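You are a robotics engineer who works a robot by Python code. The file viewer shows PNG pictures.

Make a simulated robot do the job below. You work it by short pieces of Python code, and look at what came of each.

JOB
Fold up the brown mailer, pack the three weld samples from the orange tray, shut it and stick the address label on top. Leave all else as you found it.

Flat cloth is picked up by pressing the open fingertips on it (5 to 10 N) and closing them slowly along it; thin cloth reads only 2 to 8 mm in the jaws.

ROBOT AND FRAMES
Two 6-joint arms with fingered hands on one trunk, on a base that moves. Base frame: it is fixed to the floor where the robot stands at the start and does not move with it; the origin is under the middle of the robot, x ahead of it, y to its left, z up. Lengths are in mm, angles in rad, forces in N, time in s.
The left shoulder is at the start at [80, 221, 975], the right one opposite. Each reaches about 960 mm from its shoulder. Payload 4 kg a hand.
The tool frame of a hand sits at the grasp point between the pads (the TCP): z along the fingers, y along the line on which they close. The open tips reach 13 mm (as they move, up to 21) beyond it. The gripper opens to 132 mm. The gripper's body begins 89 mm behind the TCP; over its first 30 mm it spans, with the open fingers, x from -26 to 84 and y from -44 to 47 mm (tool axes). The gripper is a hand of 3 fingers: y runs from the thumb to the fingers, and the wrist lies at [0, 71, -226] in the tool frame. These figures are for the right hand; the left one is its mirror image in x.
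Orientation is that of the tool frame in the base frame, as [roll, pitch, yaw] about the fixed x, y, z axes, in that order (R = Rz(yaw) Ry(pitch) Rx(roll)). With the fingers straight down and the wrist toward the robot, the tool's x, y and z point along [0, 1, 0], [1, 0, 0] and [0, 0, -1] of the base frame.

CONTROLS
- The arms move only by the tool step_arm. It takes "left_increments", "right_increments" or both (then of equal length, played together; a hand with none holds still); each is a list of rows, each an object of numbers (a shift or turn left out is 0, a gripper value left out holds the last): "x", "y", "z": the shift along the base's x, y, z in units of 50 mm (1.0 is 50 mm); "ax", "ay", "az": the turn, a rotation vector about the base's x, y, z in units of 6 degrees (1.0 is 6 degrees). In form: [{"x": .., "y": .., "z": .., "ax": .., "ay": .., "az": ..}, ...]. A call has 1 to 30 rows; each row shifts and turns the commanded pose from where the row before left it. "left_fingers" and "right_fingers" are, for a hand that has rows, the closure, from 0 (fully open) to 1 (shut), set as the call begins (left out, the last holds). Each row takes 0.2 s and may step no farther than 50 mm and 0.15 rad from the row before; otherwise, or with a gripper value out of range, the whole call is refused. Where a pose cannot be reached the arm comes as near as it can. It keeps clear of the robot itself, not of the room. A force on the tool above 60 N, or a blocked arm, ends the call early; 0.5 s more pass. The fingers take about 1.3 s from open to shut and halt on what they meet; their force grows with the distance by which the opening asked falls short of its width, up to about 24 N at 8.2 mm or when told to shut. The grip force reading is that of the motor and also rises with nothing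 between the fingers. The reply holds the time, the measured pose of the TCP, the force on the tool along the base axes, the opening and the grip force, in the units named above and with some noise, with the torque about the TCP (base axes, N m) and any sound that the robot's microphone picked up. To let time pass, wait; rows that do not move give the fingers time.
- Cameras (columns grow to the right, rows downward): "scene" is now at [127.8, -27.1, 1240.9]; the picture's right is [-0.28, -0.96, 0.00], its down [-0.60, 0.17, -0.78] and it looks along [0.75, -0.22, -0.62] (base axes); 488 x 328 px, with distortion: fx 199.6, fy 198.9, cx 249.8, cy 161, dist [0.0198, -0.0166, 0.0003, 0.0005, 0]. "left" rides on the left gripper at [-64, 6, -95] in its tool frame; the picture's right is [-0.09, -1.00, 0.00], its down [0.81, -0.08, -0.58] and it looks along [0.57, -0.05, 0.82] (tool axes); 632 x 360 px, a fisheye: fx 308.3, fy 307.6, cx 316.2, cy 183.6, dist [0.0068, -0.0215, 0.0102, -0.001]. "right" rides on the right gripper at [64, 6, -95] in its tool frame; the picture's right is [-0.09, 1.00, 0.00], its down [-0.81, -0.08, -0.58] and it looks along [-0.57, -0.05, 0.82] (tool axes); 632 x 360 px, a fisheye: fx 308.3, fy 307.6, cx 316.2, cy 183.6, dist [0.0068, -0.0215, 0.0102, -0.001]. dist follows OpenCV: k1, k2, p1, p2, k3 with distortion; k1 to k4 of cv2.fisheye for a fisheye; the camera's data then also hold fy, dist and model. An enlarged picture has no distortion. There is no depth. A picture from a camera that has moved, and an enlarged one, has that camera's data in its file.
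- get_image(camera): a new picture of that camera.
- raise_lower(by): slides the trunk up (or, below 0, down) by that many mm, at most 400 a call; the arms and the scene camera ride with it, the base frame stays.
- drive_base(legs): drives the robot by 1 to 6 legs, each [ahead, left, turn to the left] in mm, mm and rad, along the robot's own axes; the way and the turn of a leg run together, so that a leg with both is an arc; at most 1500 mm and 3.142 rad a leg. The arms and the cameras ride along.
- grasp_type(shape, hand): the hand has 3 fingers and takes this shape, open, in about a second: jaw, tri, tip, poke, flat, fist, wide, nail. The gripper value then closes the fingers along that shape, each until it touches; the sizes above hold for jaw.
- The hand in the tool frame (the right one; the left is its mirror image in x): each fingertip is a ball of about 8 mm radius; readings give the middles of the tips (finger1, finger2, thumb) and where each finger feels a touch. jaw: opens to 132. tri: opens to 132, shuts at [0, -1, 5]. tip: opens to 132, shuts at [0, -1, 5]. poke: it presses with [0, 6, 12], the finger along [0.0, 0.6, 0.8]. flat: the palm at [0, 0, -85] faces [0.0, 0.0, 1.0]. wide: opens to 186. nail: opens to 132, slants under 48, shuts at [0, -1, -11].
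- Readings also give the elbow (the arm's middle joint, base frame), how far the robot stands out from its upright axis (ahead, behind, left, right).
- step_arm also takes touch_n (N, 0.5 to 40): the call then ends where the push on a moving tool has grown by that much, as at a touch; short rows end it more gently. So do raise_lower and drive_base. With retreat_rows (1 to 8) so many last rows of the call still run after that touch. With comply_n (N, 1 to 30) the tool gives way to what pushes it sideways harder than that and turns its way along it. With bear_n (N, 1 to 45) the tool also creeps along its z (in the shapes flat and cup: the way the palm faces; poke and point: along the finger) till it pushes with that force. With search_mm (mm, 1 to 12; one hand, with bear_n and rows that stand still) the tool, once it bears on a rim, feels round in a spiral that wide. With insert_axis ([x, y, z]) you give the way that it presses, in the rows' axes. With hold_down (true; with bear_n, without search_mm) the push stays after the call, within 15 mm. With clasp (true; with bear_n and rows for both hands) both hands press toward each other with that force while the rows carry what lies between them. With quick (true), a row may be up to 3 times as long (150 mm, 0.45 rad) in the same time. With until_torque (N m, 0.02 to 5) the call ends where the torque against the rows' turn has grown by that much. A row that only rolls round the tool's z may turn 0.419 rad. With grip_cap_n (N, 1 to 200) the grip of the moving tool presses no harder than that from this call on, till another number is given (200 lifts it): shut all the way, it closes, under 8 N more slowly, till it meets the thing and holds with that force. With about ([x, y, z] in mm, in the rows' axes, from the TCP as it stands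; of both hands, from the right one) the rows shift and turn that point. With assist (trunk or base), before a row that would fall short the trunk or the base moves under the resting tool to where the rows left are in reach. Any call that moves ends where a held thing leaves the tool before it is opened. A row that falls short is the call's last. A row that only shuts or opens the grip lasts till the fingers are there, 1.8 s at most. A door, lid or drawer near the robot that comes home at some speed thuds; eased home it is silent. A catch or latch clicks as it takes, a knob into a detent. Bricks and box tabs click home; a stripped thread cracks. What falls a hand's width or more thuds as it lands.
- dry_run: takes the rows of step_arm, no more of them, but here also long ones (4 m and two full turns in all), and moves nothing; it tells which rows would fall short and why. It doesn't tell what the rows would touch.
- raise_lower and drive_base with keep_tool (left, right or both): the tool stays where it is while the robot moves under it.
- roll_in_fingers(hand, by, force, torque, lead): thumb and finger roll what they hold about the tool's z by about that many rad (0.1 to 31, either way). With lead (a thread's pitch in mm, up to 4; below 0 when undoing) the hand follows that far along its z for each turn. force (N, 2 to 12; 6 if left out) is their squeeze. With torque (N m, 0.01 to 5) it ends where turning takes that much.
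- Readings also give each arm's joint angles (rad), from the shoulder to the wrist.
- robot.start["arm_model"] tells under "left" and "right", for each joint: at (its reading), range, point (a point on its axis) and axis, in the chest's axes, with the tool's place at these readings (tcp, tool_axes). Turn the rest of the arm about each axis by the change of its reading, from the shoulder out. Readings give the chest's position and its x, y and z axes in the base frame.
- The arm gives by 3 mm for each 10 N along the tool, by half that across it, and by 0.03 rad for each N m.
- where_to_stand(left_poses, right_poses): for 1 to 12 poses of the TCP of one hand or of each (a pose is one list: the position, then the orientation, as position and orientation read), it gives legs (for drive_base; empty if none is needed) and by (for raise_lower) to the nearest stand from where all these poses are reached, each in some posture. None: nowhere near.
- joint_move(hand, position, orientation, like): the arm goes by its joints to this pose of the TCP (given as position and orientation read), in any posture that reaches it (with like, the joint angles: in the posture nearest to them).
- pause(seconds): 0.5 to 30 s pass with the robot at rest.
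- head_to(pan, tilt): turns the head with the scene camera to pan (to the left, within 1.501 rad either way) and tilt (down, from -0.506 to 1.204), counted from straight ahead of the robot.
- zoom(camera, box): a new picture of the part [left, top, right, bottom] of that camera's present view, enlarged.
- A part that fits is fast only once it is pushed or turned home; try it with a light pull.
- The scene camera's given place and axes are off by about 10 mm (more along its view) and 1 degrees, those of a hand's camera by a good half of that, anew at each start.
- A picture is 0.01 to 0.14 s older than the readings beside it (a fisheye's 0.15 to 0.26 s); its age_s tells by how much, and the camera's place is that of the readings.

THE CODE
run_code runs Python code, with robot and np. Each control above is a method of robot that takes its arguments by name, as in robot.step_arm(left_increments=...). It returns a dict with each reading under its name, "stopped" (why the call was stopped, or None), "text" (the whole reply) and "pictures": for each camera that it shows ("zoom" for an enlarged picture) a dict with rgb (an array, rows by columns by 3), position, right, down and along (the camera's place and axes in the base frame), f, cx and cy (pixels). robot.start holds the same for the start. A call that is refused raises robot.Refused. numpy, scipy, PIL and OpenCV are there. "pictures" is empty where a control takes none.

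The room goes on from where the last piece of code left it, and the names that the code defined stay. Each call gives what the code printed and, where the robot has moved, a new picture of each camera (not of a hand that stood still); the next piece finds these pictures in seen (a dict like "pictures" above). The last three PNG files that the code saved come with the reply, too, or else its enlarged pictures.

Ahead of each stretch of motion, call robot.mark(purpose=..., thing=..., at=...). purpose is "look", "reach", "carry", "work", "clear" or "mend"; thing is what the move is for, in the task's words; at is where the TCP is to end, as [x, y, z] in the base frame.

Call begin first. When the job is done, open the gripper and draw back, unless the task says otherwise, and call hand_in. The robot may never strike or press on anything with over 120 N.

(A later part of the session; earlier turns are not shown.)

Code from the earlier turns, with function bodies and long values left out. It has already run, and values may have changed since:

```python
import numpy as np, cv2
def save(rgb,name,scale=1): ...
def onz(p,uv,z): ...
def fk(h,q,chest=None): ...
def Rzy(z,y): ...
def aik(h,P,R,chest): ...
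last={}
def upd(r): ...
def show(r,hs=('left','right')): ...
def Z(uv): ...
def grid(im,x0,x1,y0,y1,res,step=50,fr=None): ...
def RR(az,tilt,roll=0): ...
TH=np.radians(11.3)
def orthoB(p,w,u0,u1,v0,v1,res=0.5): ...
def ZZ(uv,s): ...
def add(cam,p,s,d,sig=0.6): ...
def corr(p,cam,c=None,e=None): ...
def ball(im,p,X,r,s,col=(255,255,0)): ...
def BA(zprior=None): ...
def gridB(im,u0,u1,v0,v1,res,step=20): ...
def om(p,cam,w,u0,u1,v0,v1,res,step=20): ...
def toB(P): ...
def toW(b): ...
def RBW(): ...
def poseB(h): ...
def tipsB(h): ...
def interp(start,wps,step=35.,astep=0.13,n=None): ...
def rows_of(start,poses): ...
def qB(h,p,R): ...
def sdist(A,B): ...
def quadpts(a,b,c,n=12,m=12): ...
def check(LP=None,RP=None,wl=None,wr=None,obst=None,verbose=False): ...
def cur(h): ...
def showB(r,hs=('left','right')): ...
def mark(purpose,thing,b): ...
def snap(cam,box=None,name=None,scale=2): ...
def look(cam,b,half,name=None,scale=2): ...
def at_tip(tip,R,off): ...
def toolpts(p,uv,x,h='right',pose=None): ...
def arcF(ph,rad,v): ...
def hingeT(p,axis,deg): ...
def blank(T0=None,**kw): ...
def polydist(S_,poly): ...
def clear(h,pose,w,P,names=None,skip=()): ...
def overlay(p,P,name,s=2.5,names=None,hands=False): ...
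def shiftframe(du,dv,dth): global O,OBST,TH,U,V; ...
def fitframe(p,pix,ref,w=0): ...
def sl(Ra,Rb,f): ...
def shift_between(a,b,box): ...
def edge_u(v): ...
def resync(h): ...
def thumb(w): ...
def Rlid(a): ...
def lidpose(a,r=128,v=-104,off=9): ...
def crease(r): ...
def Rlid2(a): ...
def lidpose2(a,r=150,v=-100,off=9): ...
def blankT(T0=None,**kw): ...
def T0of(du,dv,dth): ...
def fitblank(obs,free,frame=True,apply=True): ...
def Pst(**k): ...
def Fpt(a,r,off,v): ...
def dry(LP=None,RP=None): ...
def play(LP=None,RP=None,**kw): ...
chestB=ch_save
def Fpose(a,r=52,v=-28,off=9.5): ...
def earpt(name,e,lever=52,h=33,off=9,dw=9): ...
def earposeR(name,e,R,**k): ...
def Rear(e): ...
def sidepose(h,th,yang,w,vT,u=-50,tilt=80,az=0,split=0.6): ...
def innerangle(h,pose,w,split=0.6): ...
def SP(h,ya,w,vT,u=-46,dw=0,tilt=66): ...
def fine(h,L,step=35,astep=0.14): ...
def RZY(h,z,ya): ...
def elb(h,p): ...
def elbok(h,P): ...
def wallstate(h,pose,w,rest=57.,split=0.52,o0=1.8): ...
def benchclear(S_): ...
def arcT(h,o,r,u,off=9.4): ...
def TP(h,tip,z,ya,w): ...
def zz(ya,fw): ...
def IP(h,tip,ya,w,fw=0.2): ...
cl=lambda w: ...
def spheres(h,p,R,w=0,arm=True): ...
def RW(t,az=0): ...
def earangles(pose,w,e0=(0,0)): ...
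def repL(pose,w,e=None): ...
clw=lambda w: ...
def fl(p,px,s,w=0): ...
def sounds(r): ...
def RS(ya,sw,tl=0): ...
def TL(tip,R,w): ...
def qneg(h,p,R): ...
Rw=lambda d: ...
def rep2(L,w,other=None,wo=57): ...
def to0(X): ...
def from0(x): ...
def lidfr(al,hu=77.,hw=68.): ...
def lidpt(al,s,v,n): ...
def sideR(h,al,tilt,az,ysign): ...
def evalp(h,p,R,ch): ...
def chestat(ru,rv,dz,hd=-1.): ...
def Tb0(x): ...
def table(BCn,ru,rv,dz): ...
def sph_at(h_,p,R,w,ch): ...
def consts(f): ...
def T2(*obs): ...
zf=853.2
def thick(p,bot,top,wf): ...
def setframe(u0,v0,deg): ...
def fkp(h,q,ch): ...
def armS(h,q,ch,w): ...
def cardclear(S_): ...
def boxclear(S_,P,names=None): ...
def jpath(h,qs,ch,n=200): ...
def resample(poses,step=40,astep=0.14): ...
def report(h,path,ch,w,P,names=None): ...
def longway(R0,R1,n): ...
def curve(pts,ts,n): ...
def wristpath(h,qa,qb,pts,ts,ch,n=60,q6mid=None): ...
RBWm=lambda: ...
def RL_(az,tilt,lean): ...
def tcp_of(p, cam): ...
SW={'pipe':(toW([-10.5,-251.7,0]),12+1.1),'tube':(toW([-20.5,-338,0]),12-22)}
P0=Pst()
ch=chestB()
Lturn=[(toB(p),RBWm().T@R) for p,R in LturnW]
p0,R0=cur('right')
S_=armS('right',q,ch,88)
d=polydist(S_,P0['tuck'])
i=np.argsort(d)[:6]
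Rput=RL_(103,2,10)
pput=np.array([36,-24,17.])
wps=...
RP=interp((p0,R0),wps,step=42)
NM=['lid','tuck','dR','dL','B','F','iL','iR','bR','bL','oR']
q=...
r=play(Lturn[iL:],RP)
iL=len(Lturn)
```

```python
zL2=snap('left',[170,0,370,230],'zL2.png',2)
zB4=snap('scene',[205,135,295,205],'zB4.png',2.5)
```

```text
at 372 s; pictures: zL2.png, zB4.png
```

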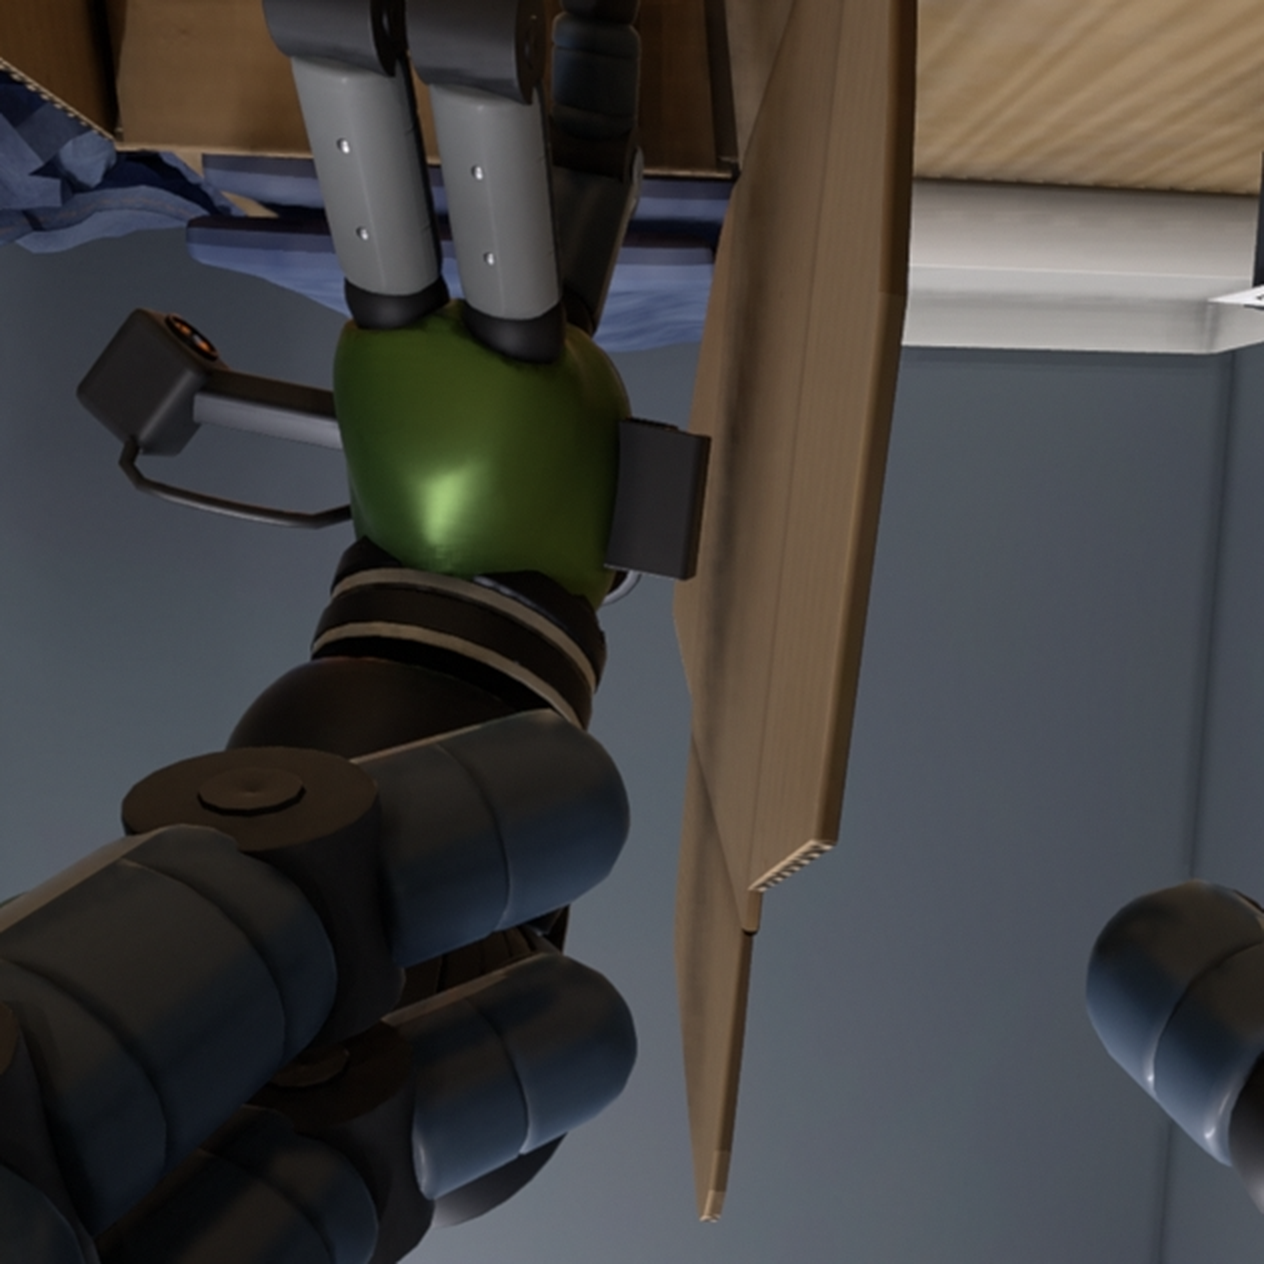

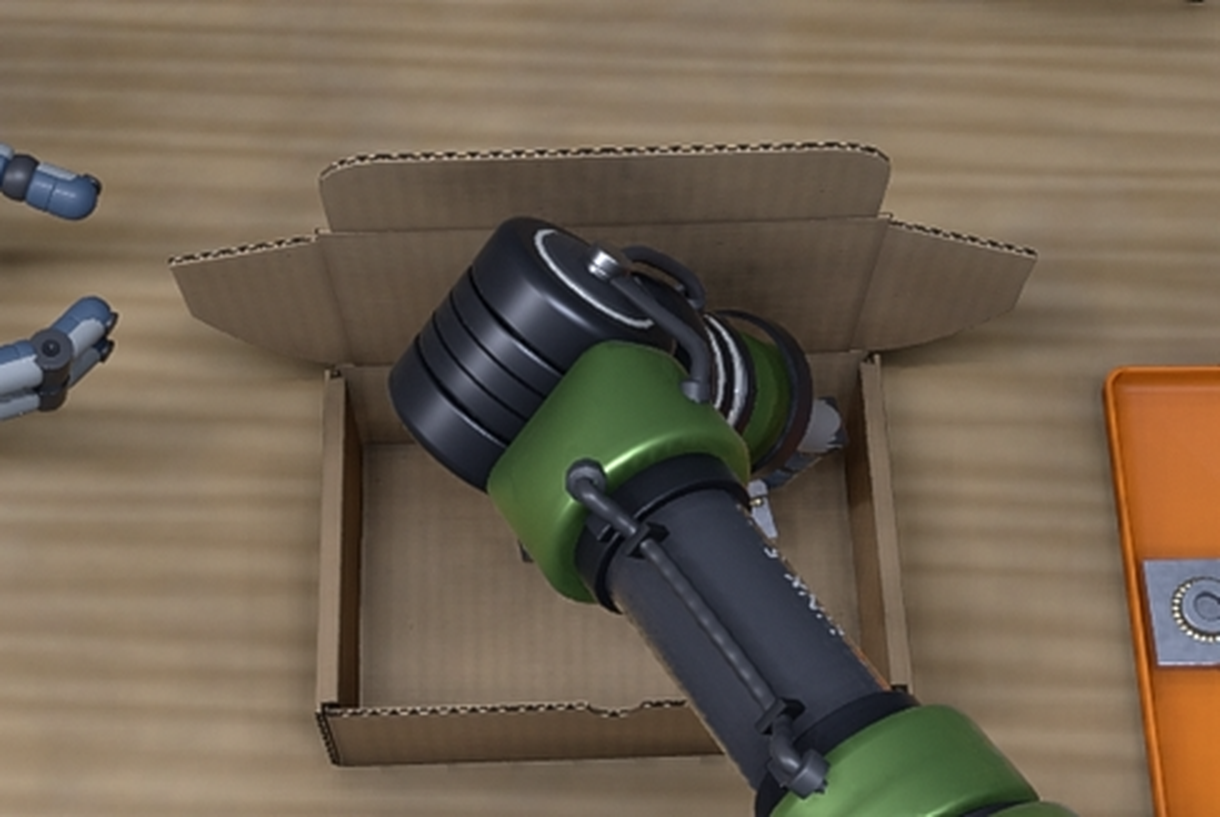

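```python
p0,R0=cur('right')
r=play(None,[(p0+[0,0,-1.7*i],R0) for i in range(1,8)],touch_n=2.5)
ct=toB(SW['tube'][0]); at=SW['tube'][1]-np.degrees(TH); print(ct,at)
p0,R0=cur('right')
wps=[(p0+[0,0,0.5],R0,1),(p0+[0,0,2],R0,1),(p0+[-3,0,25],R0,1),(np.array([22,-26,66.]),R0,1),(np.array([12,-45,100.]),RL_(95,4,8)),(np.array([0,-130,112.]),RL_(65,14,4)),(np.array([-20,-235,95.]),RL_(25,20,0)),(np.array([ct[0]-4,ct[1]+15,62.]),RL_(at+12,16,0)),(np.array([ct[0]-2,ct[1],42.]),RL_(at,11,0))]
RP=interp((p0,R0),wps,step=42,astep=0.145)
report('right',RP[:9],ch,99,P0,NM); report('right',RP[9:],ch,99,P0,NM)
print(len(RP),dry(None,RP))
```

```text
STOPPED: stopped in row 7 (right hand): the force on the tool changed by as much as was asked; the commanded pose now lies on the row's line, as far along as the tool got
R [34.3, -25.7, 16.0] z [0.16, 0.07, -0.98] y [-0.22, 0.97, 0.03] F [-0.1, 0.2, -1.8] w 82.1 g 18.2 tips [[12.0, 21.4, 10.6], [35.9, 27.0, 14.6], [45.2, -73.6, 10.8]]
  | right_touch: [[10.2, 46.0, 4.9], [-11.0, 45.9, 4.7], [0.4, -44.1, 4.5]]
  | stopped in row 7 (right hand): the force on the tool changed by as much as was asked; the commanded pose now lies on the row's line, as far along as the tool got
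[ -36.01094685 -340.1271258     0.        ] -23.599999999999998
0 [ 34. -26.  17.] z [ 0.16  0.07 -0.98] m 0.58 [-0.55  0.28  1.03 -0.7  -1.42 -1.07] tuck 6.5 card 323 low 3
1 [ 34. -26.  18.] z [ 0.16  0.07 -0.98] m 0.58 [-0.55  0.28  1.04 -0.69 -1.43 -1.08] tuck 6.3 card 323 low 4
2 [ 31. -26.  41.] z [ 0.16  0.07 -0.98] m 0.51 [-0.56  0.25  1.15 -0.69 -1.49 -1.13] tuck 6.3 card 329 low 27
3 [ 22. -26.  66.] z [ 0.16  0.07 -0.98] m 0.44 [-0.57  0.21  1.29 -0.69 -1.57 -1.18] bR 16.6 card 338 low 52
4 [ 12. -45. 100.] z [ 0.13  0.08 -0.99] m 0.28 [-0.52  0.18  1.43 -0.63 -1.73 -1.19] iR 15.8 card 362 low 84
5 [  9. -66. 103.] z [ 0.14  0.11 -0.98] m 0.23 [-0.46  0.16  1.48 -0.58 -1.78 -1.14] tuck 17.2 card 386 low 84
6 [  6. -88. 106.] z [ 0.14  0.14 -0.98] m 0.18 [-0.39  0.14  1.52 -0.53 -1.82 -1.09] tuck 17.8 card 411 low 85
7 [   3. -109.  109.] z [ 0.15  0.16 -0.97] m 0.14 [-0.33  0.12  1.55 -0.47 -1.87 -1.04] tuck 22.3 card 434 low 85
8 [   0. -130.  112.] z [ 0.17  0.19 -0.97] m 0.10 [-0.25  0.11  1.58 -0.42 -1.9  -0.99] lid 25.1 card 456 low 86
0 [  -4. -151.  109.] z [ 0.2   0.19 -0.96] m 0.09 [-0.19  0.09  1.6  -0.38 -1.92 -0.9 ] dR 23.6 card 479 low 81
1 [  -8. -172.  105.] z [ 0.23  0.18 -0.96] m 0.07 [-0.13  0.07  1.61 -0.33 -1.93 -0.82] dR 21.4 card 503 low 77
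2 [ -12. -193.  102.] z [ 0.26  0.17 -0.95] m 0.06 [-0.07  0.06  1.62 -0.29 -1.94 -0.74] dR 21.2 card 528 low 72
3 [ -16. -214.   98.] z [ 0.28  0.16 -0.95] m 0.06 [-0.01  0.04  1.62 -0.24 -1.95 -0.66] dR 35.9 card 554 low 68
4 [ -20. -235.   95.] z [ 0.31  0.14 -0.94] m 0.05 [ 0.06  0.03  1.62 -0.19 -1.95 -0.58] dR 49.3 card 577 low 64
5 [ -24. -253.   88.] z [ 0.31  0.1  -0.94] m 0.04 [ 0.1   0.04  1.6  -0.17 -1.96 -0.49] dR 68.5 card 586 low 58
6 [ -28. -271.   82.] z [ 0.31  0.06 -0.95] m 0.04 [ 0.14  0.04  1.58 -0.14 -1.97 -0.4 ] dR 90.3 card 596 low 52
7 [ -32. -289.   75.] z [ 0.3   0.02 -0.95] m 0.03 [ 0.19  0.05  1.55 -0.11 -1.97 -0.31] dR 112.8 card 607 low 46
8 [ -36. -307.   69.] z [ 0.29 -0.02 -0.96] m 0.03 [ 0.23  0.06  1.51 -0.08 -1.97 -0.22] dR 115.0 card 619 low 40
9 [ -40. -325.   62.] z [ 0.27 -0.06 -0.96] m 0.04 [ 0.27  0.08  1.48 -0.05 -1.97 -0.12] dR 119.8 card 633 low 34
10 [ -39. -333.   52.] z [ 0.22 -0.07 -0.97] m 0.03 [ 0.29  0.12  1.39 -0.01 -1.98 -0.03] dR 117.1 card 638 low 27
11 [ -38. -340.   42.] z [ 0.17 -0.08 -0.98] m 0.03 [ 0.31  0.16  1.3   0.03 -1.97  0.06] dR 117.0 card 645 low 19
21 True
at 374 s; pictures: scene, right
```

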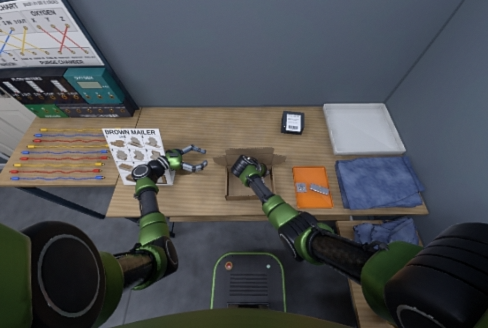

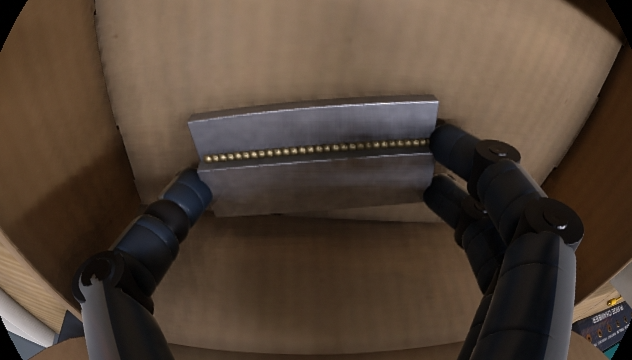

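```python
mark('clear','weld sample (lap joint)',RP[4][0])
r=play(None,[RP[0]]+RP[:5],rf=cl(101),quiet=True)
zR6=corr(robot.get_image(camera='right')['pictures']['right'],'right'); save(zR6['rgb'],'zR6.png',2)
mark('reach','weld sample (square tube)',[ct[0],ct[1],18])
r=play(None,RP[5:],rf=cl(45))
zR7=look('right',[ct[0],ct[1],12],110,'zR7.png',2)
```

```text
R [-36.8, -338.0, 41.1] z [0.18, -0.08, -0.98] y [0.9, -0.39, 0.19] F [-0.8, -0.3, 0.1] w 45.4 g 0.0 tips [[-4.5, -339.0, 41.7], [-13.0, -360.9, 42.2], [-63.9, -326.2, 31.5]]
at 381 s; pictures: scene, right, zR6.png, zR7.png
```

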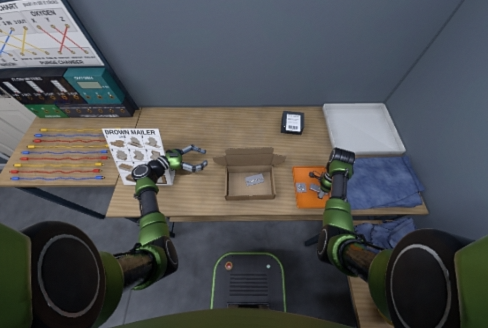

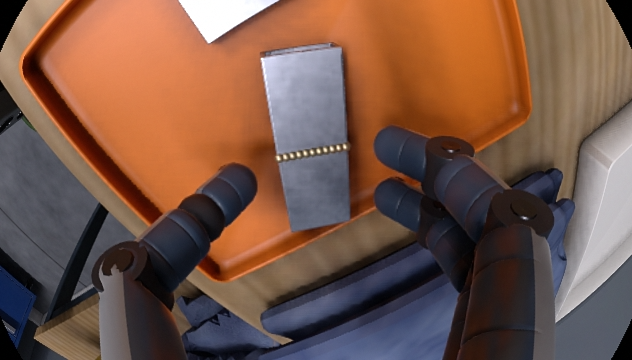

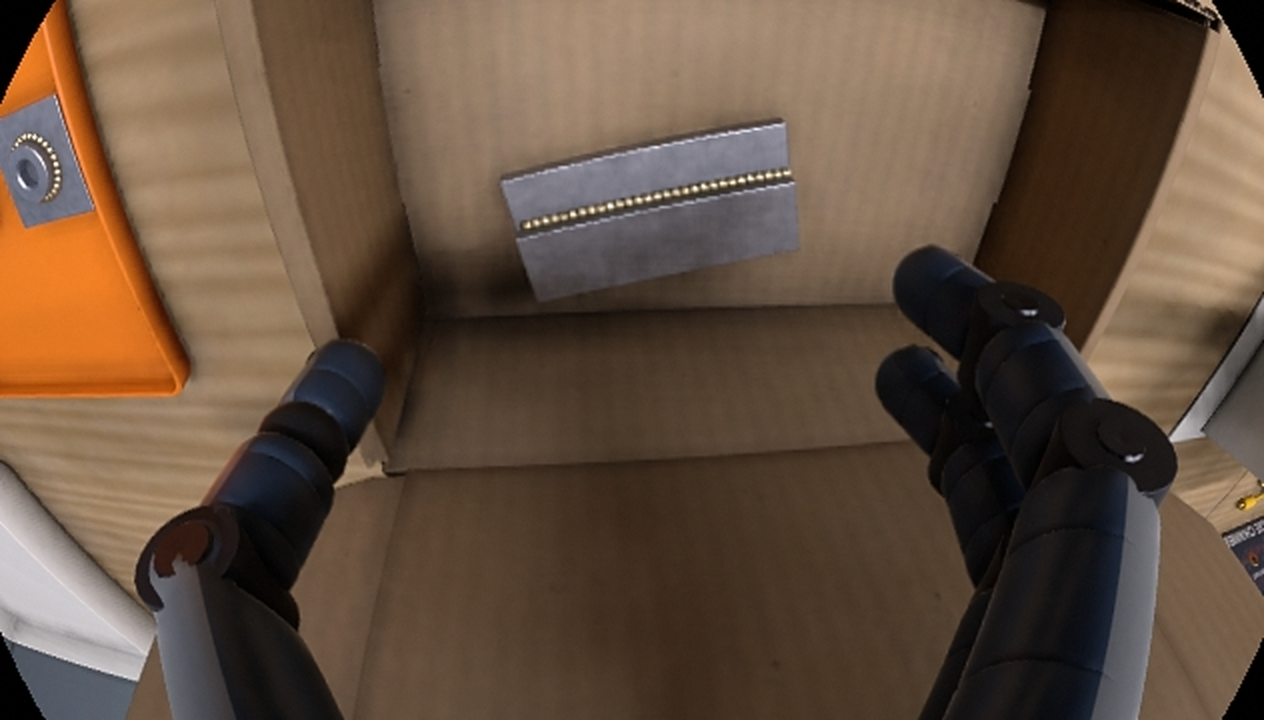

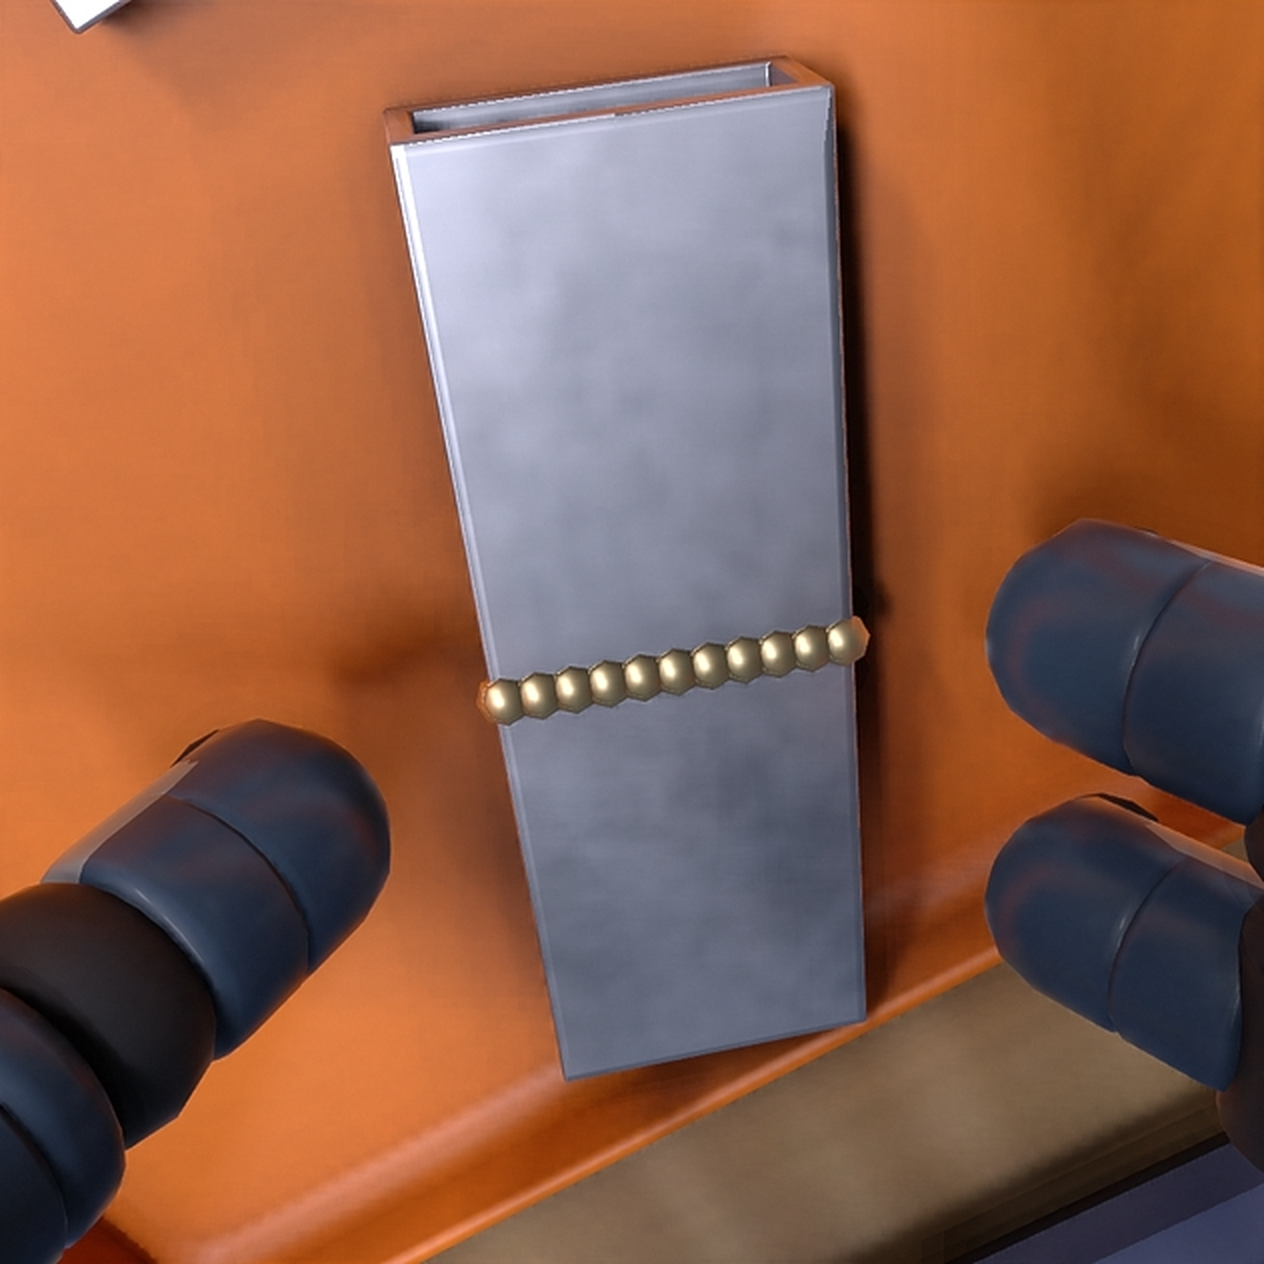

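```python
C=np.array([toB(onz(zR7,ZZ(a,2),zf+15.3))[0] for a in [(391,144),(833,86),(865,1020),(565,1080)]]); print(C.round(1))
cT=C.mean(0); ax=(C[0]+C[1]-C[2]-C[3])/2; at=np.degrees(np.arctan2(-ax[0],ax[1])); print(cT,np.linalg.norm(ax),at,np.linalg.norm(C[0]-C[1]))
print('lap in box',np.array([toB(onz(zR6,ZZ(a,2),zf+w))[0] for a,w in [((502,181),7),((786,123),7),((799,249),13),((538,301),13)]]).round(1))
print('floor corners',np.array([toB(onz(zR6,ZZ(a,2),zf+1.5))[0] for a in [(425,318),(890,303),(375,5),(1043,10),(1030,90),(407,205)]]).round(1))
ch=chestB()
ux=ax/np.linalg.norm(ax)
for t in (3,4,5,6,7):
    print(t,[round(evalp('right',np.array([cT[0],cT[1],w])+4*ux,RR(at,t),ch)[0],3) for w in (16,18,25,32)])
```

```text
[[ -30.2 -292.    15.3]
 [  -0.6 -304.9   15.3]
 [ -36.6 -388.2   15.3]
 [ -66.1 -375.5   15.3]]
[ -33.38554372 -340.12429057   15.32305551] 90.80645538820846 -23.335316121462224 32.21448196245835
lap in box [[ 15.3 -75.6   7. ]
 [ -2.6  12.6   7. ]
 [ 40.5  21.5  13. ]
 [ 58.2 -67.5  13. ]]
floor corners [[  71.1 -112.3    1.5]
 [  73.2   71.1    1.5]
 [ -44.4 -108.9    1.5]
 [ -54.4  106.     1.5]
 [ -23.4  108.3    1.5]
 [  23.5 -109.4    1.5]]
3 [np.float64(0.042), np.float64(0.035), np.float64(0.01), np.float64(-0.015)]
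4 [np.float64(0.05), np.float64(0.043), np.float64(0.018), np.float64(-0.007)]
5 [np.float64(0.058), np.float64(0.051), np.float64(0.026), np.float64(0.002)]
6 [np.float64(0.067), np.float64(0.06), np.float64(0.035), np.float64(0.011)]
7 [np.float64(0.076), np.float64(0.069), np.float64(0.045), np.float64(0.021)]
at 381 s; pictures: none, as the robot has not moved
```

```python
Rg=RR(at,5); pg=np.r_[(cT+5*ux)[:2],17.5]
resync('right')
RP=interp(cur('right'),[(pg+[-0.5,0,12],RR(at,7.5),2),(pg,Rg,3)])
r=play(None,RP,quiet=True)
r=play(None,[cur('right')]*5,rf=1.0,grip_cap_n=15)
print(last['right_fingertips'],r.get('right_touch'))
p0,R0=cur('right')
Rput=RL_(90,5,3); pput=np.array([-9,52,18.])
wps=[(p0+[0,0,9],RR(at,7),1),(p0+[0,8,25],RR(at+6,11),1),(np.array([-28,-300,68.]),RL_(at+25,16,0)),(np.array([-20,-225,100.]),RL_(35,18,0)),(np.array([-16,-130,110.]),RL_(68,11,2)),(np.array([-16,-20,108.]),Rput),(np.array([-15,40,98.]),Rput),(np.array([-12,52,62.]),Rput),(pput+[0,0,7],Rput,2)]
RP=interp((p0,R0),wps,step=45,astep=0.145)
report('right',RP+[(pput,Rput)],ch,30,P0,NM)
print(dry(None,RP+[(pput,Rput)]))
SL=armS('left',last['left_joint angles'],ch,40); print('to left hand',min(np.min(sdist(armS('right',evalp('right',p,R,ch)[1],ch,40),SL)) for p,R in RP[-6:]))
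```

```text
resync right [ 1.2  2.1 -0.9]
R [-32.2, -336.2, 15.5] z [0.08, -0.04, -1.0] y [0.91, -0.4, 0.09] F [-0.3, 0.1, -0.6] w 30.4 g 15.5 tips [[-7.9, -333.8, 12.3], [-17.0, -355.2, 12.0], [-52.4, -326.9, 10.4]]
  | left_mean force: [0.21, 0.0, 0.12]
  | right_mean force: [-0.09, -0.14, 1.28]
  | right_touch: [[11.0, 15.1, 4.2], [-11.9, 16.2, 3.5], [-0.5, -17.2, 4.1]]
[[11.9, 20.9, 5.1], [-11.3, 21.1, 5.6], [0.4, -22.6, 3.0]] [[11.0, 15.1, 4.2], [-11.9, 16.2, 3.5], [-0.5, -17.2, 4.1]]
0 [ -31. -336.   26.] z [ 0.11 -0.05 -0.99] m 0.04 [ 0.3   0.24  1.15  0.04 -1.97  0.07] dR 109.1 card 641 low 12
1 [ -31. -328.   42.] z [ 0.18 -0.06 -0.98] m 0.03 [ 0.27  0.17  1.3  -0.01 -1.98 -0.02] dR 107.2 card 632 low 27
2 [ -30. -318.   51.] z [ 0.22 -0.04 -0.98] m 0.02 [ 0.25  0.14  1.37 -0.05 -1.98 -0.11] dR 106.4 card 624 low 35
3 [ -29. -309.   60.] z [ 0.25 -0.02 -0.97] m 0.03 [ 0.23  0.11  1.43 -0.09 -1.98 -0.21] dR 107.7 card 618 low 43
4 [ -28. -300.   68.] z [ 0.28  0.01 -0.96] m 0.03 [ 0.2   0.09  1.48 -0.12 -1.97 -0.3 ] dR 110.6 card 614 low 51
5 [ -26. -285.   74.] z [ 0.28  0.04 -0.96] m 0.03 [ 0.17  0.08  1.52 -0.15 -1.98 -0.39] dR 110.8 card 605 low 57
6 [ -25. -270.   81.] z [ 0.28  0.08 -0.96] m 0.03 [ 0.13  0.07  1.55 -0.18 -1.98 -0.48] dR 99.5 card 597 low 63
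7 [ -23. -255.   87.] z [ 0.27  0.11 -0.96] m 0.03 [ 0.1   0.06  1.57 -0.21 -1.98 -0.57] dR 86.5 card 590 low 69
8 [ -22. -240.   94.] z [ 0.27  0.14 -0.95] m 0.04 [ 0.06  0.05  1.6  -0.23 -1.97 -0.66] dR 75.3 card 584 low 76
9 [ -20. -225.  100.] z [ 0.25  0.18 -0.95] m 0.04 [ 0.03  0.05  1.62 -0.26 -1.96 -0.74] dR 66.5 card 578 low 82
10 [ -19. -206.  102.] z [ 0.22  0.18 -0.96] m 0.04 [-0.03  0.06  1.62 -0.3  -1.96 -0.81] dR 52.2 card 554 low 84
11 [ -18. -187.  104.] z [ 0.19  0.18 -0.96] m 0.05 [-0.1   0.06  1.62 -0.34 -1.96 -0.87] dR 42.8 card 530 low 87
12 [ -18. -168.  106.] z [ 0.16  0.18 -0.97] m 0.05 [-0.16  0.07  1.61 -0.38 -1.95 -0.93] oR 40.9 card 507 low 89
13 [ -17. -149.  108.] z [ 0.13  0.17 -0.98] m 0.06 [-0.22  0.09  1.6  -0.42 -1.95 -0.99] iR 33.8 card 484 low 92
14 [ -16. -130.  110.] z [ 0.1   0.16 -0.98] m 0.07 [-0.27  0.1   1.59 -0.46 -1.94 -1.05] iR 32.7 card 461 low 94
15 [-16. -93. 109.] z [ 0.08  0.14 -0.99] m 0.08 [-0.38  0.12  1.55 -0.5  -1.92 -1.08] iR 26.0 card 420 low 94
16 [-16. -57. 109.] z [ 0.07  0.11 -0.99] m 0.10 [-0.48  0.16  1.5  -0.54 -1.91 -1.11] tuck 28.4 card 381 low 95
17 [-16. -20. 108.] z [ 0.05  0.09 -0.99] m 0.12 [-0.57  0.2   1.44 -0.58 -1.89 -1.14] tuck 29.5 card 345 low 95
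18 [-16.  10. 103.] z [ 0.05  0.09 -0.99] m 0.12 [-0.62  0.25  1.36 -0.56 -1.89 -1.07] tuck 29.0 card 318 low 90
19 [-15.  40.  98.] z [ 0.05  0.09 -0.99] m 0.12 [-0.67  0.3   1.27 -0.54 -1.88 -1.01] tuck 28.8 card 291 low 85
20 [-12.  52.  62.] z [ 0.05  0.09 -0.99] m 0.23 [-0.69  0.35  1.09 -0.52 -1.78 -0.93] tuck 13.8 card 270 low 48
21 [-10.  52.  44.] z [ 0.05  0.09 -0.99] m 0.29 [-0.69  0.37  1.   -0.51 -1.72 -0.89] tuck 8.6 card 265 low 30
22 [-9. 52. 25.] z [ 0.05  0.09 -0.99] m 0.35 [-0.69  0.4   0.9  -0.51 -1.66 -0.86] tuck 7.4 card 260 low 11
23 [-9. 52. 18.] z [ 0.05  0.09 -0.99] m 0.37 [-0.69  0.41  0.86 -0.51 -1.63 -0.85] tuck 8.1 card 258 low 4
True
to left hand 45.614933795417826
at 385 s; pictures: scene, right
```

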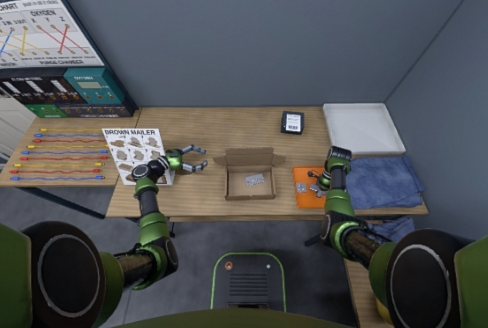

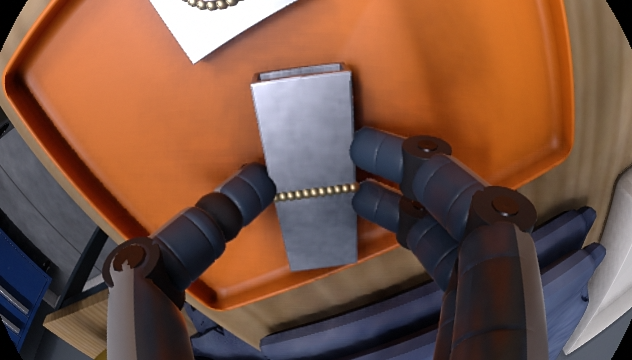

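```python
mark('carry','weld sample (square tube)',pput)
r=play(None,RP)
print(r.get('right_touch'))
p0,R0=cur('right')
r=play(None,[(p0+[0,0,-1.8*i],R0) for i in range(1,8)],touch_n=2.0)
```

```text
R [-10.8, 50.3, 23.6] z [0.06, 0.1, -0.99] y [-0.0, 1.0, 0.1] F [-0.4, -0.3, -0.8] w 30.5 g 15.0 tips [[-22.4, 71.7, 19.9], [1.3, 71.1, 22.7], [-11.0, 28.1, 18.4]]
  | right_touch: [[11.0, 14.9, 4.1], [-11.8, 16.1, 4.5], [-0.1, -16.9, 4.4]]
[[11.0, 14.9, 4.1], [-11.8, 16.1, 4.5], [-0.1, -16.9, 4.4]]
STOPPED: stopped in row 7 (right hand): the force on the tool changed by as much as was asked; the commanded pose now lies on the row's line, as far along as the tool got
R [-8.3, 50.2, 16.7] z [0.06, 0.09, -0.99] y [-0.0, 1.0, 0.09] F [0.1, 0.8, -0.4] w 30.4 g 15.0 tips [[-19.9, 71.6, 12.9], [3.8, 71.0, 15.7], [-8.4, 28.0, 11.6]]
  | right_touch: [[11.3, 14.8, 3.9], [-11.9, 16.3, 3.7], [0.2, -16.3, 3.7]]
  | stopped in row 7 (right hand): the force on the tool changed by as much as was asked; the commanded pose now lies on the row's line, as far along as the tool got
at 393 s; pictures: scene, right
```

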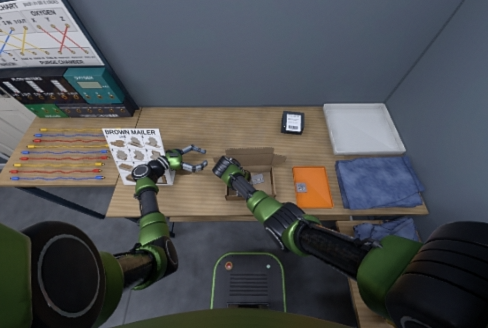

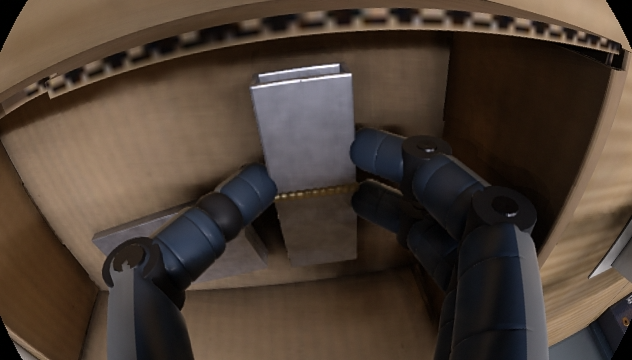

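```python
cp=toB(SW['pipe'][0]); ap=SW['pipe'][1]-np.degrees(TH); print(cp,ap); ch=chestB()
p0,R0=cur('right')
wps=[(p0+[0,0,0.5],R0,1),(p0+[0,0,2],R0,1),(p0+[-1,0,28],R0,1),(np.array([-12,50,70.]),R0,1),(np.array([-14,25,103.]),RL_(88,6,3),1),(np.array([-16,-100,110.]),RL_(65,14,2)),(np.array([-22,-190,100.]),RL_(30,21,0)),(np.array([cp[0]-3,cp[1]+12,68.]),RL_(ap+6,18,0)),(np.array([cp[0]-1,cp[1],40.]),RL_(ap,10,0))]
RP=interp((p0,R0),wps,step=45,astep=0.145)
tail=[(np.array([cp[0],cp[1],w]),RR(ap,t)) for w,t in ((30,6.5),(22,3.5),(16,1.3),(13,1.3))]
report('right',RP[:7],ch,40,P0,NM); report('right',RP[7:]+tail,ch,60,P0,NM)
print(len(RP),dry(None,RP+tail))
```

```text
[ -23.60520828 -254.13998926    0.        ] -0.4999999999999982
0 [-8. 50. 17.] z [ 0.06  0.09 -0.99] m 0.38 [-0.68  0.4   0.88 -0.51 -1.63 -0.85] tuck 8.6 card 261 low 3
1 [-8. 50. 19.] z [ 0.06  0.09 -0.99] m 0.38 [-0.68  0.4   0.89 -0.51 -1.63 -0.85] tuck 8.4 card 262 low 5
2 [-9. 50. 45.] z [ 0.06  0.09 -0.99] m 0.29 [-0.68  0.36  1.02 -0.51 -1.72 -0.9 ] tuck 8.3 card 268 low 31
3 [-12.  50.  70.] z [ 0.06  0.09 -0.99] m 0.21 [-0.69  0.33  1.14 -0.52 -1.8  -0.94] tuck 17.2 card 276 low 56
4 [-14.  25. 103.] z [ 0.06  0.1  -0.99] m 0.11 [-0.64  0.27  1.33 -0.53 -1.9  -1.01] tuck 27.1 card 307 low 89
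5 [-15. -17. 105.] z [ 0.08  0.14 -0.99] m 0.08 [-0.54  0.2   1.44 -0.48 -1.93 -0.99] tuck 27.7 card 351 low 90
6 [-15. -58. 108.] z [ 0.1   0.17 -0.98] m 0.07 [-0.44  0.14  1.52 -0.43 -1.94 -0.96] tuck 29.2 card 397 low 91
0 [ -16. -100.  110.] z [ 0.13  0.2  -0.97] m 0.06 [-0.32  0.1   1.59 -0.39 -1.95 -0.94] oR 27.7 card 445 low 89
1 [ -17. -118.  108.] z [ 0.17  0.21 -0.96] m 0.05 [-0.27  0.08  1.61 -0.35 -1.96 -0.86] oR 36.1 card 465 low 86
2 [ -18. -136.  106.] z [ 0.21  0.21 -0.96] m 0.04 [-0.21  0.06  1.63 -0.3  -1.96 -0.79] iR 36.1 card 484 low 84
3 [ -20. -154.  104.] z [ 0.24  0.2  -0.95] m 0.04 [-0.16  0.04  1.64 -0.26 -1.96 -0.71] iR 35.6 card 503 low 81
4 [ -21. -172.  102.] z [ 0.28  0.19 -0.94] m 0.04 [-0.1   0.02  1.65 -0.22 -1.96 -0.64] dR 40.1 card 523 low 78
5 [ -22. -190.  100.] z [ 0.31  0.18 -0.93] m 0.05 [-0.05  0.01  1.66 -0.18 -1.96 -0.56] dR 44.6 card 543 low 75
6 [ -24. -207.   89.] z [ 0.32  0.13 -0.94] m 0.05 [-0.01  0.02  1.63 -0.15 -1.96 -0.45] dR 54.7 card 548 low 65
7 [ -25. -225.   79.] z [ 0.32  0.08 -0.95] m 0.05 [ 0.03  0.02  1.59 -0.12 -1.96 -0.34] dR 64.2 card 554 low 55
8 [ -27. -242.   68.] z [ 0.31  0.03 -0.95] m 0.05 [ 0.07  0.04  1.54 -0.08 -1.95 -0.22] dR 79.0 card 561 low 45
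9 [ -26. -248.   54.] z [ 0.24  0.01 -0.97] m 0.03 [ 0.08  0.09  1.43 -0.07 -1.97 -0.18] dR 82.7 card 562 low 33
10 [ -25. -254.   40.] z [ 0.17 -0.   -0.98] m 0.02 [ 0.09  0.15  1.31 -0.07 -1.99 -0.13] dR 76.1 card 563 low 22
11 [ -24. -254.   30.] z [ 0.11 -0.   -0.99] m 0.01 [ 0.08  0.21  1.21 -0.07 -1.99 -0.13] dR 63.1 card 561 low 14
12 [ -24. -254.   22.] z [ 0.06 -0.   -1.  ] m 0.01 [ 0.08  0.25  1.11 -0.07 -2.   -0.12] dR 53.6 card 559 low 8
13 [ -24. -254.   16.] z [ 0.02 -0.   -1.  ] m 0.02 [ 0.08  0.29  1.03 -0.08 -1.99 -0.12] dR 47.3 card 559 low 4
14 [ -24. -254.   13.] z [ 0.02 -0.   -1.  ] m 0.03 [ 0.08  0.3   1.01 -0.08 -1.98 -0.12] dR 45.7 card 558 low 1
18 True
at 393 s; pictures: scene
```

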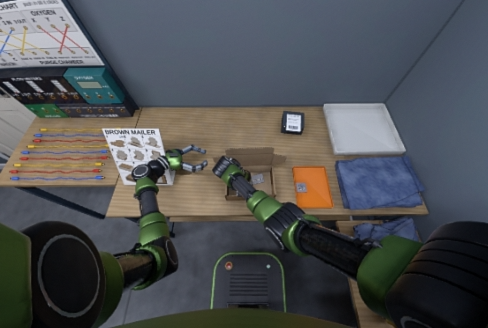

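```python
mark('clear','weld sample (square tube)',RP[4][0])
r=play(None,RP[:5],rf=cl(40),quiet=True)
zR8=corr(robot.get_image(camera='right')['pictures']['right'],'right'); save(zR8['rgb'],'zR8.png',2)
mark('reach','weld sample (pipe on plate)',[cp[0],cp[1],15])
r=play(None,RP[5:],rf=cl(60))
zR9=look('right',[cp[0],cp[1],8],100,'zR9.png',2)
```

```text
R [-26.1, -254.1, 38.1] z [0.17, -0.0, -0.98] y [0.98, -0.01, 0.17] F [0.4, -0.1, 0.1] w 59.2 g 0.0 tips [[12.5, -242.5, 39.9], [10.7, -267.0, 39.2], [-64.5, -252.9, 27.8]]
at 399 s; pictures: scene, right, zR8.png, zR9.png
```

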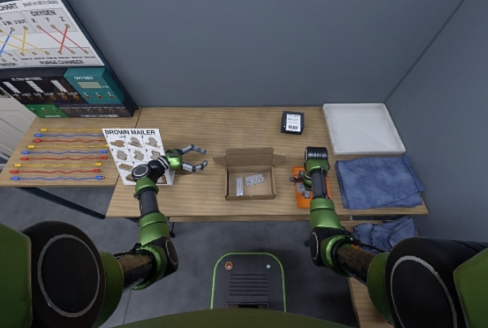

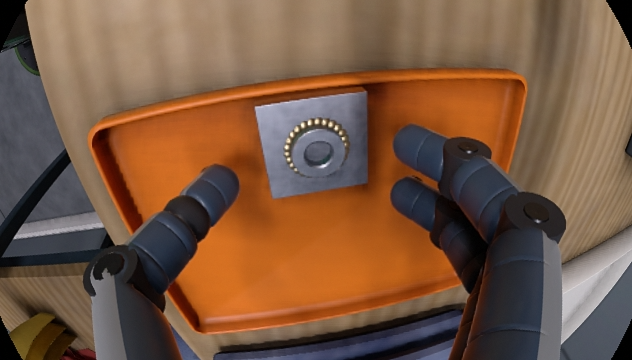

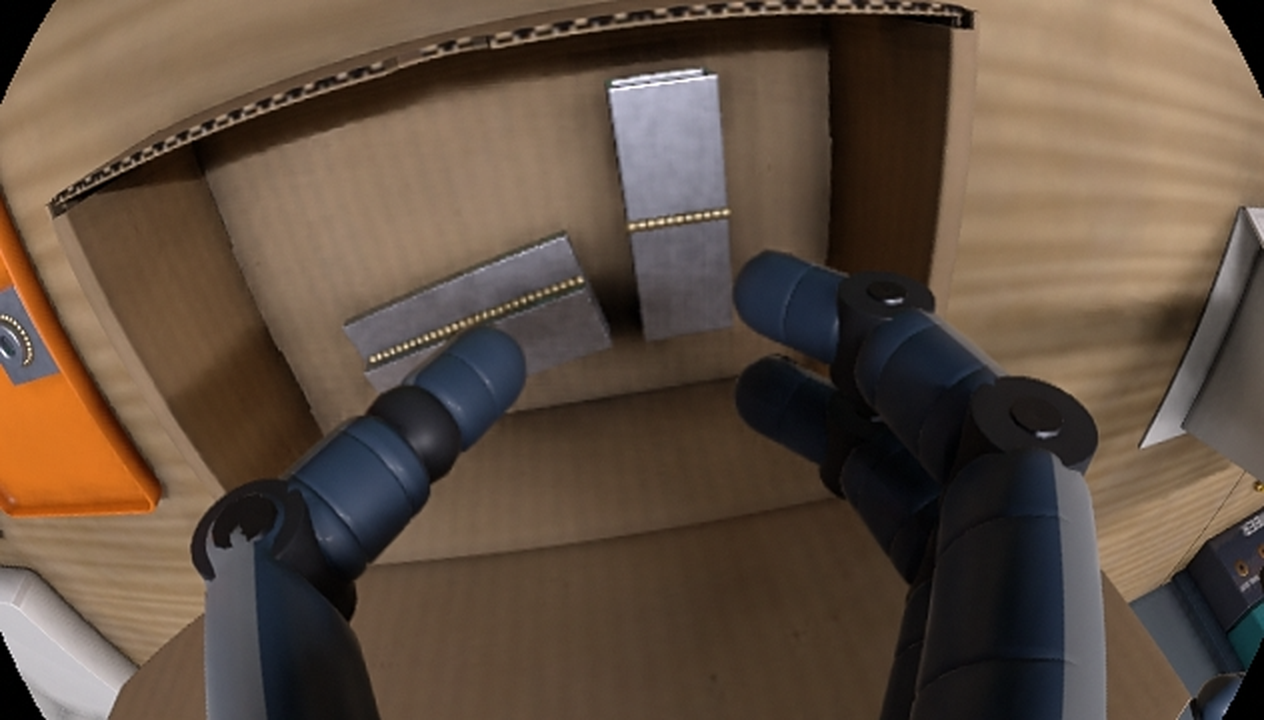

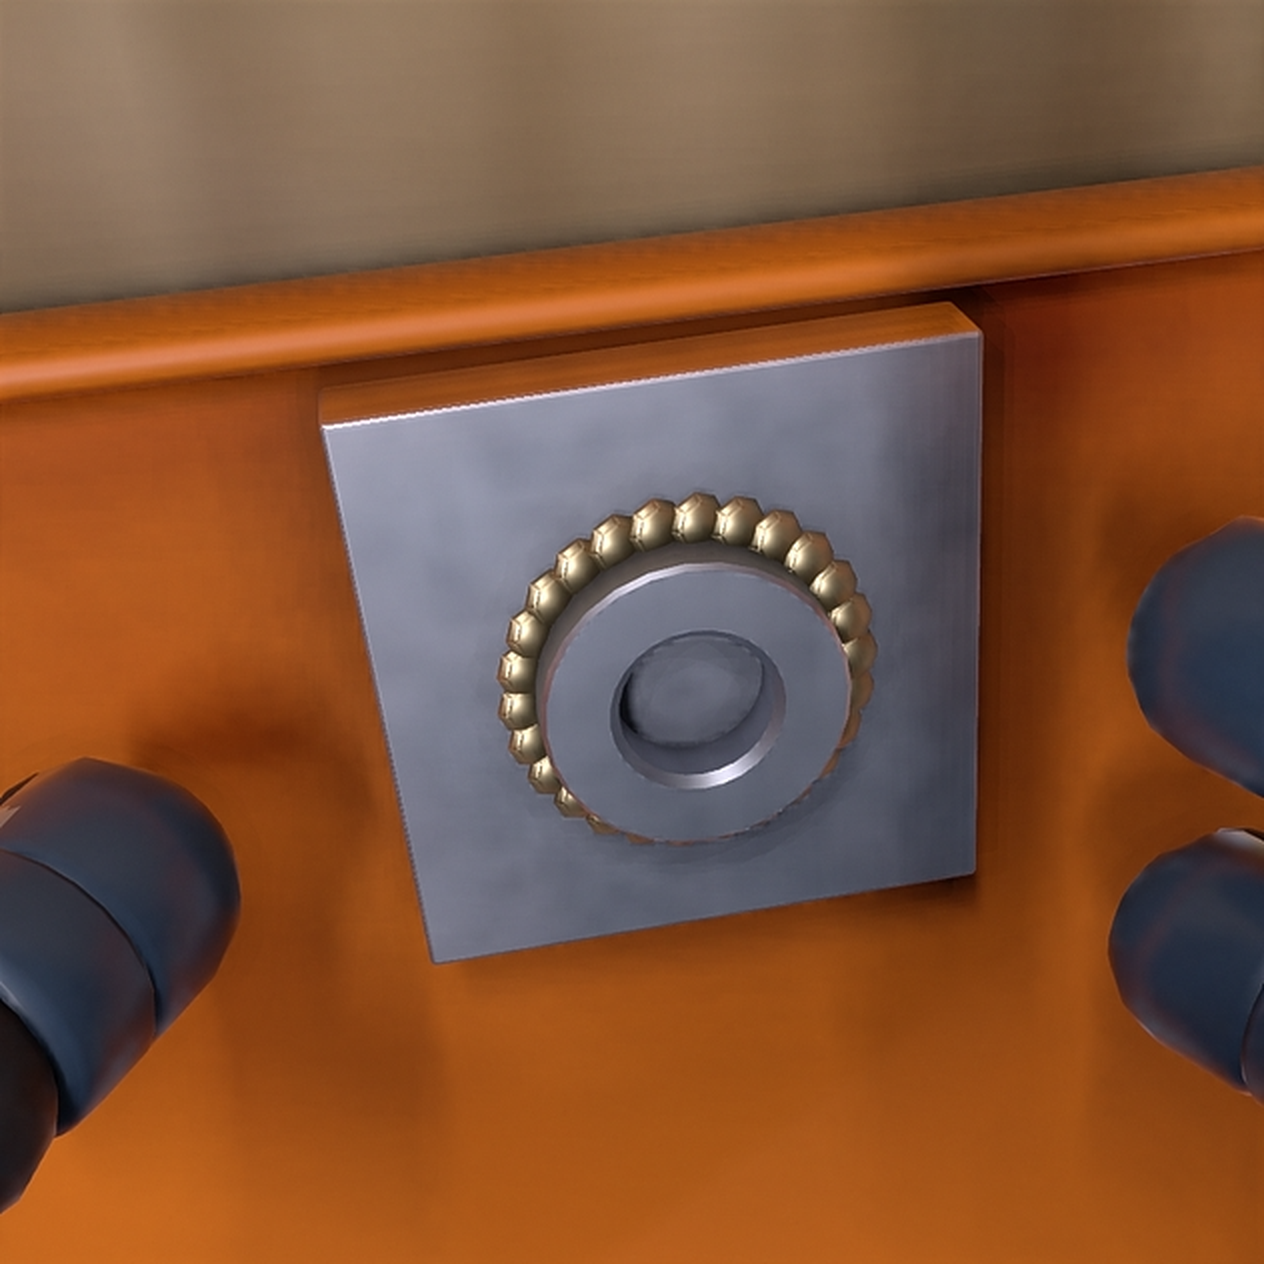

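```python
C=np.array([toB(onz(zR9,ZZ(a,2),zf+9))[0] for a in [(323,428),(981,333),(975,874),(433,963)]]); print(C.round(1))
cP=C.mean(0); ax=(C[0]+C[1]-C[2]-C[3])/2; ap=np.degrees(np.arctan2(-ax[0],ax[1])); print(cP,ap,np.linalg.norm(C[0]-C[1]))
print('tube in box',np.array([toB(onz(zR8,ZZ(a,2),zf+16))[0] for a in [(608,88),(718,75),(733,326),(645,341)]]).round(1))
resync('right')
Rg=RR(ap,1.2); pg=np.array([cP[0]+0.3,cP[1],15.])
RP=[(pg+[-1,0,14],RR(ap,6.5)),(pg+[-0.5,0,8],RR(ap,4)),(pg+[0,0,4],RR(ap,2.4)),(pg+[0,0,2],RR(ap,1.6)),(pg,Rg),(pg-[0,0,1.5],Rg),(pg-[0,0,3],Rg),(pg-[0,0,4.5],Rg)]
r=play(None,RP,touch_n=3.0)
print(cur('right')[0],r.get('right_touch'),last['right_joint angles'])
```

```text
[[ -44.3 -230.5    9. ]
 [   4.4 -230.8    9. ]
 [   4.  -279.6    9. ]
 [ -44.8 -278.9    9. ]]
[ -20.16638765 -254.93003141    9.02305551] -0.5527929569786382 48.70369907180918
tube in box [[-52.6  30.4  16. ]
 [-52.5  62.5  16. ]
 [ 36.7  62.9  16. ]
 [ 37.2  31.   16. ]]
resync right [-1.5  0.  -1.9]
STOPPED: stopped in row 8 (right hand): the force on the tool changed by as much as was asked; the commanded pose now lies on the row's line, as far along as the tool got
R [-18.3, -255.1, 15.7] z [0.02, 0.0, -1.0] y [1.0, -0.01, 0.02] F [0.5, 0.1, 0.4] w 59.7 g 0.0 tips [[20.1, -243.5, 11.5], [18.3, -267.9, 11.0], [-57.8, -253.8, 11.5]]
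  | stopped in row 8 (right hand): the force on the tool changed by as much as was asked; the commanded pose now lies on the row's line, as far along as the tool got
[ -18.31958298 -255.05772483   15.72305551] None [0.079, 0.305, 0.0, 1.012, -0.075, -1.993, -0.122]
at 401 s; pictures: scene, right
```

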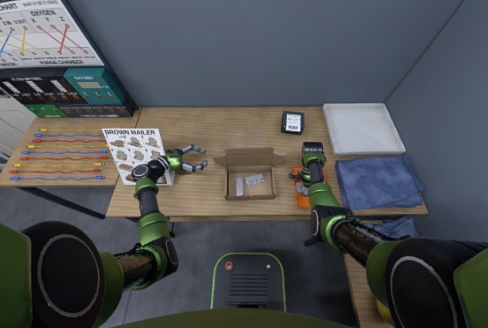

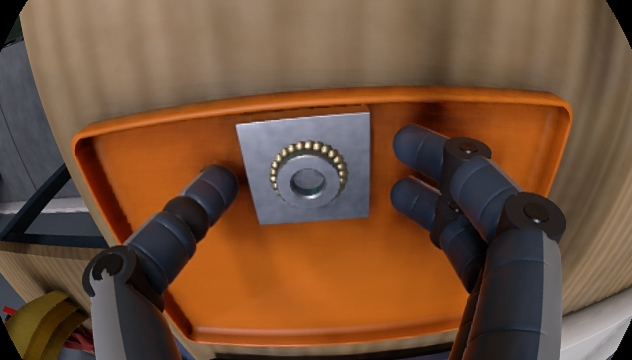

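```python
r=play(None,[cur('right')]*7,rf=1.0,grip_cap_n=8,bear_n=4)
print(last['right_fingertips'],r.get('right_touch'))
zR10=look('right',[cP[0],cP[1],8],110,'zR10.png',1.5)
```

```text
R [-18.0, -255.0, 15.3] z [0.02, 0.0, -1.0] y [1.0, -0.01, 0.02] F [-0.8, -0.1, 3.8] w 43.9 g 7.9 tips [[9.3, -243.0, 11.1], [9.0, -267.3, 11.0], [-50.9, -254.0, 11.9]]
  | left_mean force: [0.07, -0.01, 0.03]
  | right_mean force: [-0.22, -0.1, 3.7]
  | right_touch: [[11.6, 21.1, 6.9], [-11.8, 20.3, 6.8], [0.4, -28.2, 6.5]]
[[12.2, 27.1, 4.8], [-12.1, 27.0, 4.8], [0.7, -33.0, 2.7]] [[11.6, 21.1, 6.9], [-11.8, 20.3, 6.8], [0.4, -28.2, 6.5]]
at 404 s; pictures: scene, right, zR10.png
```

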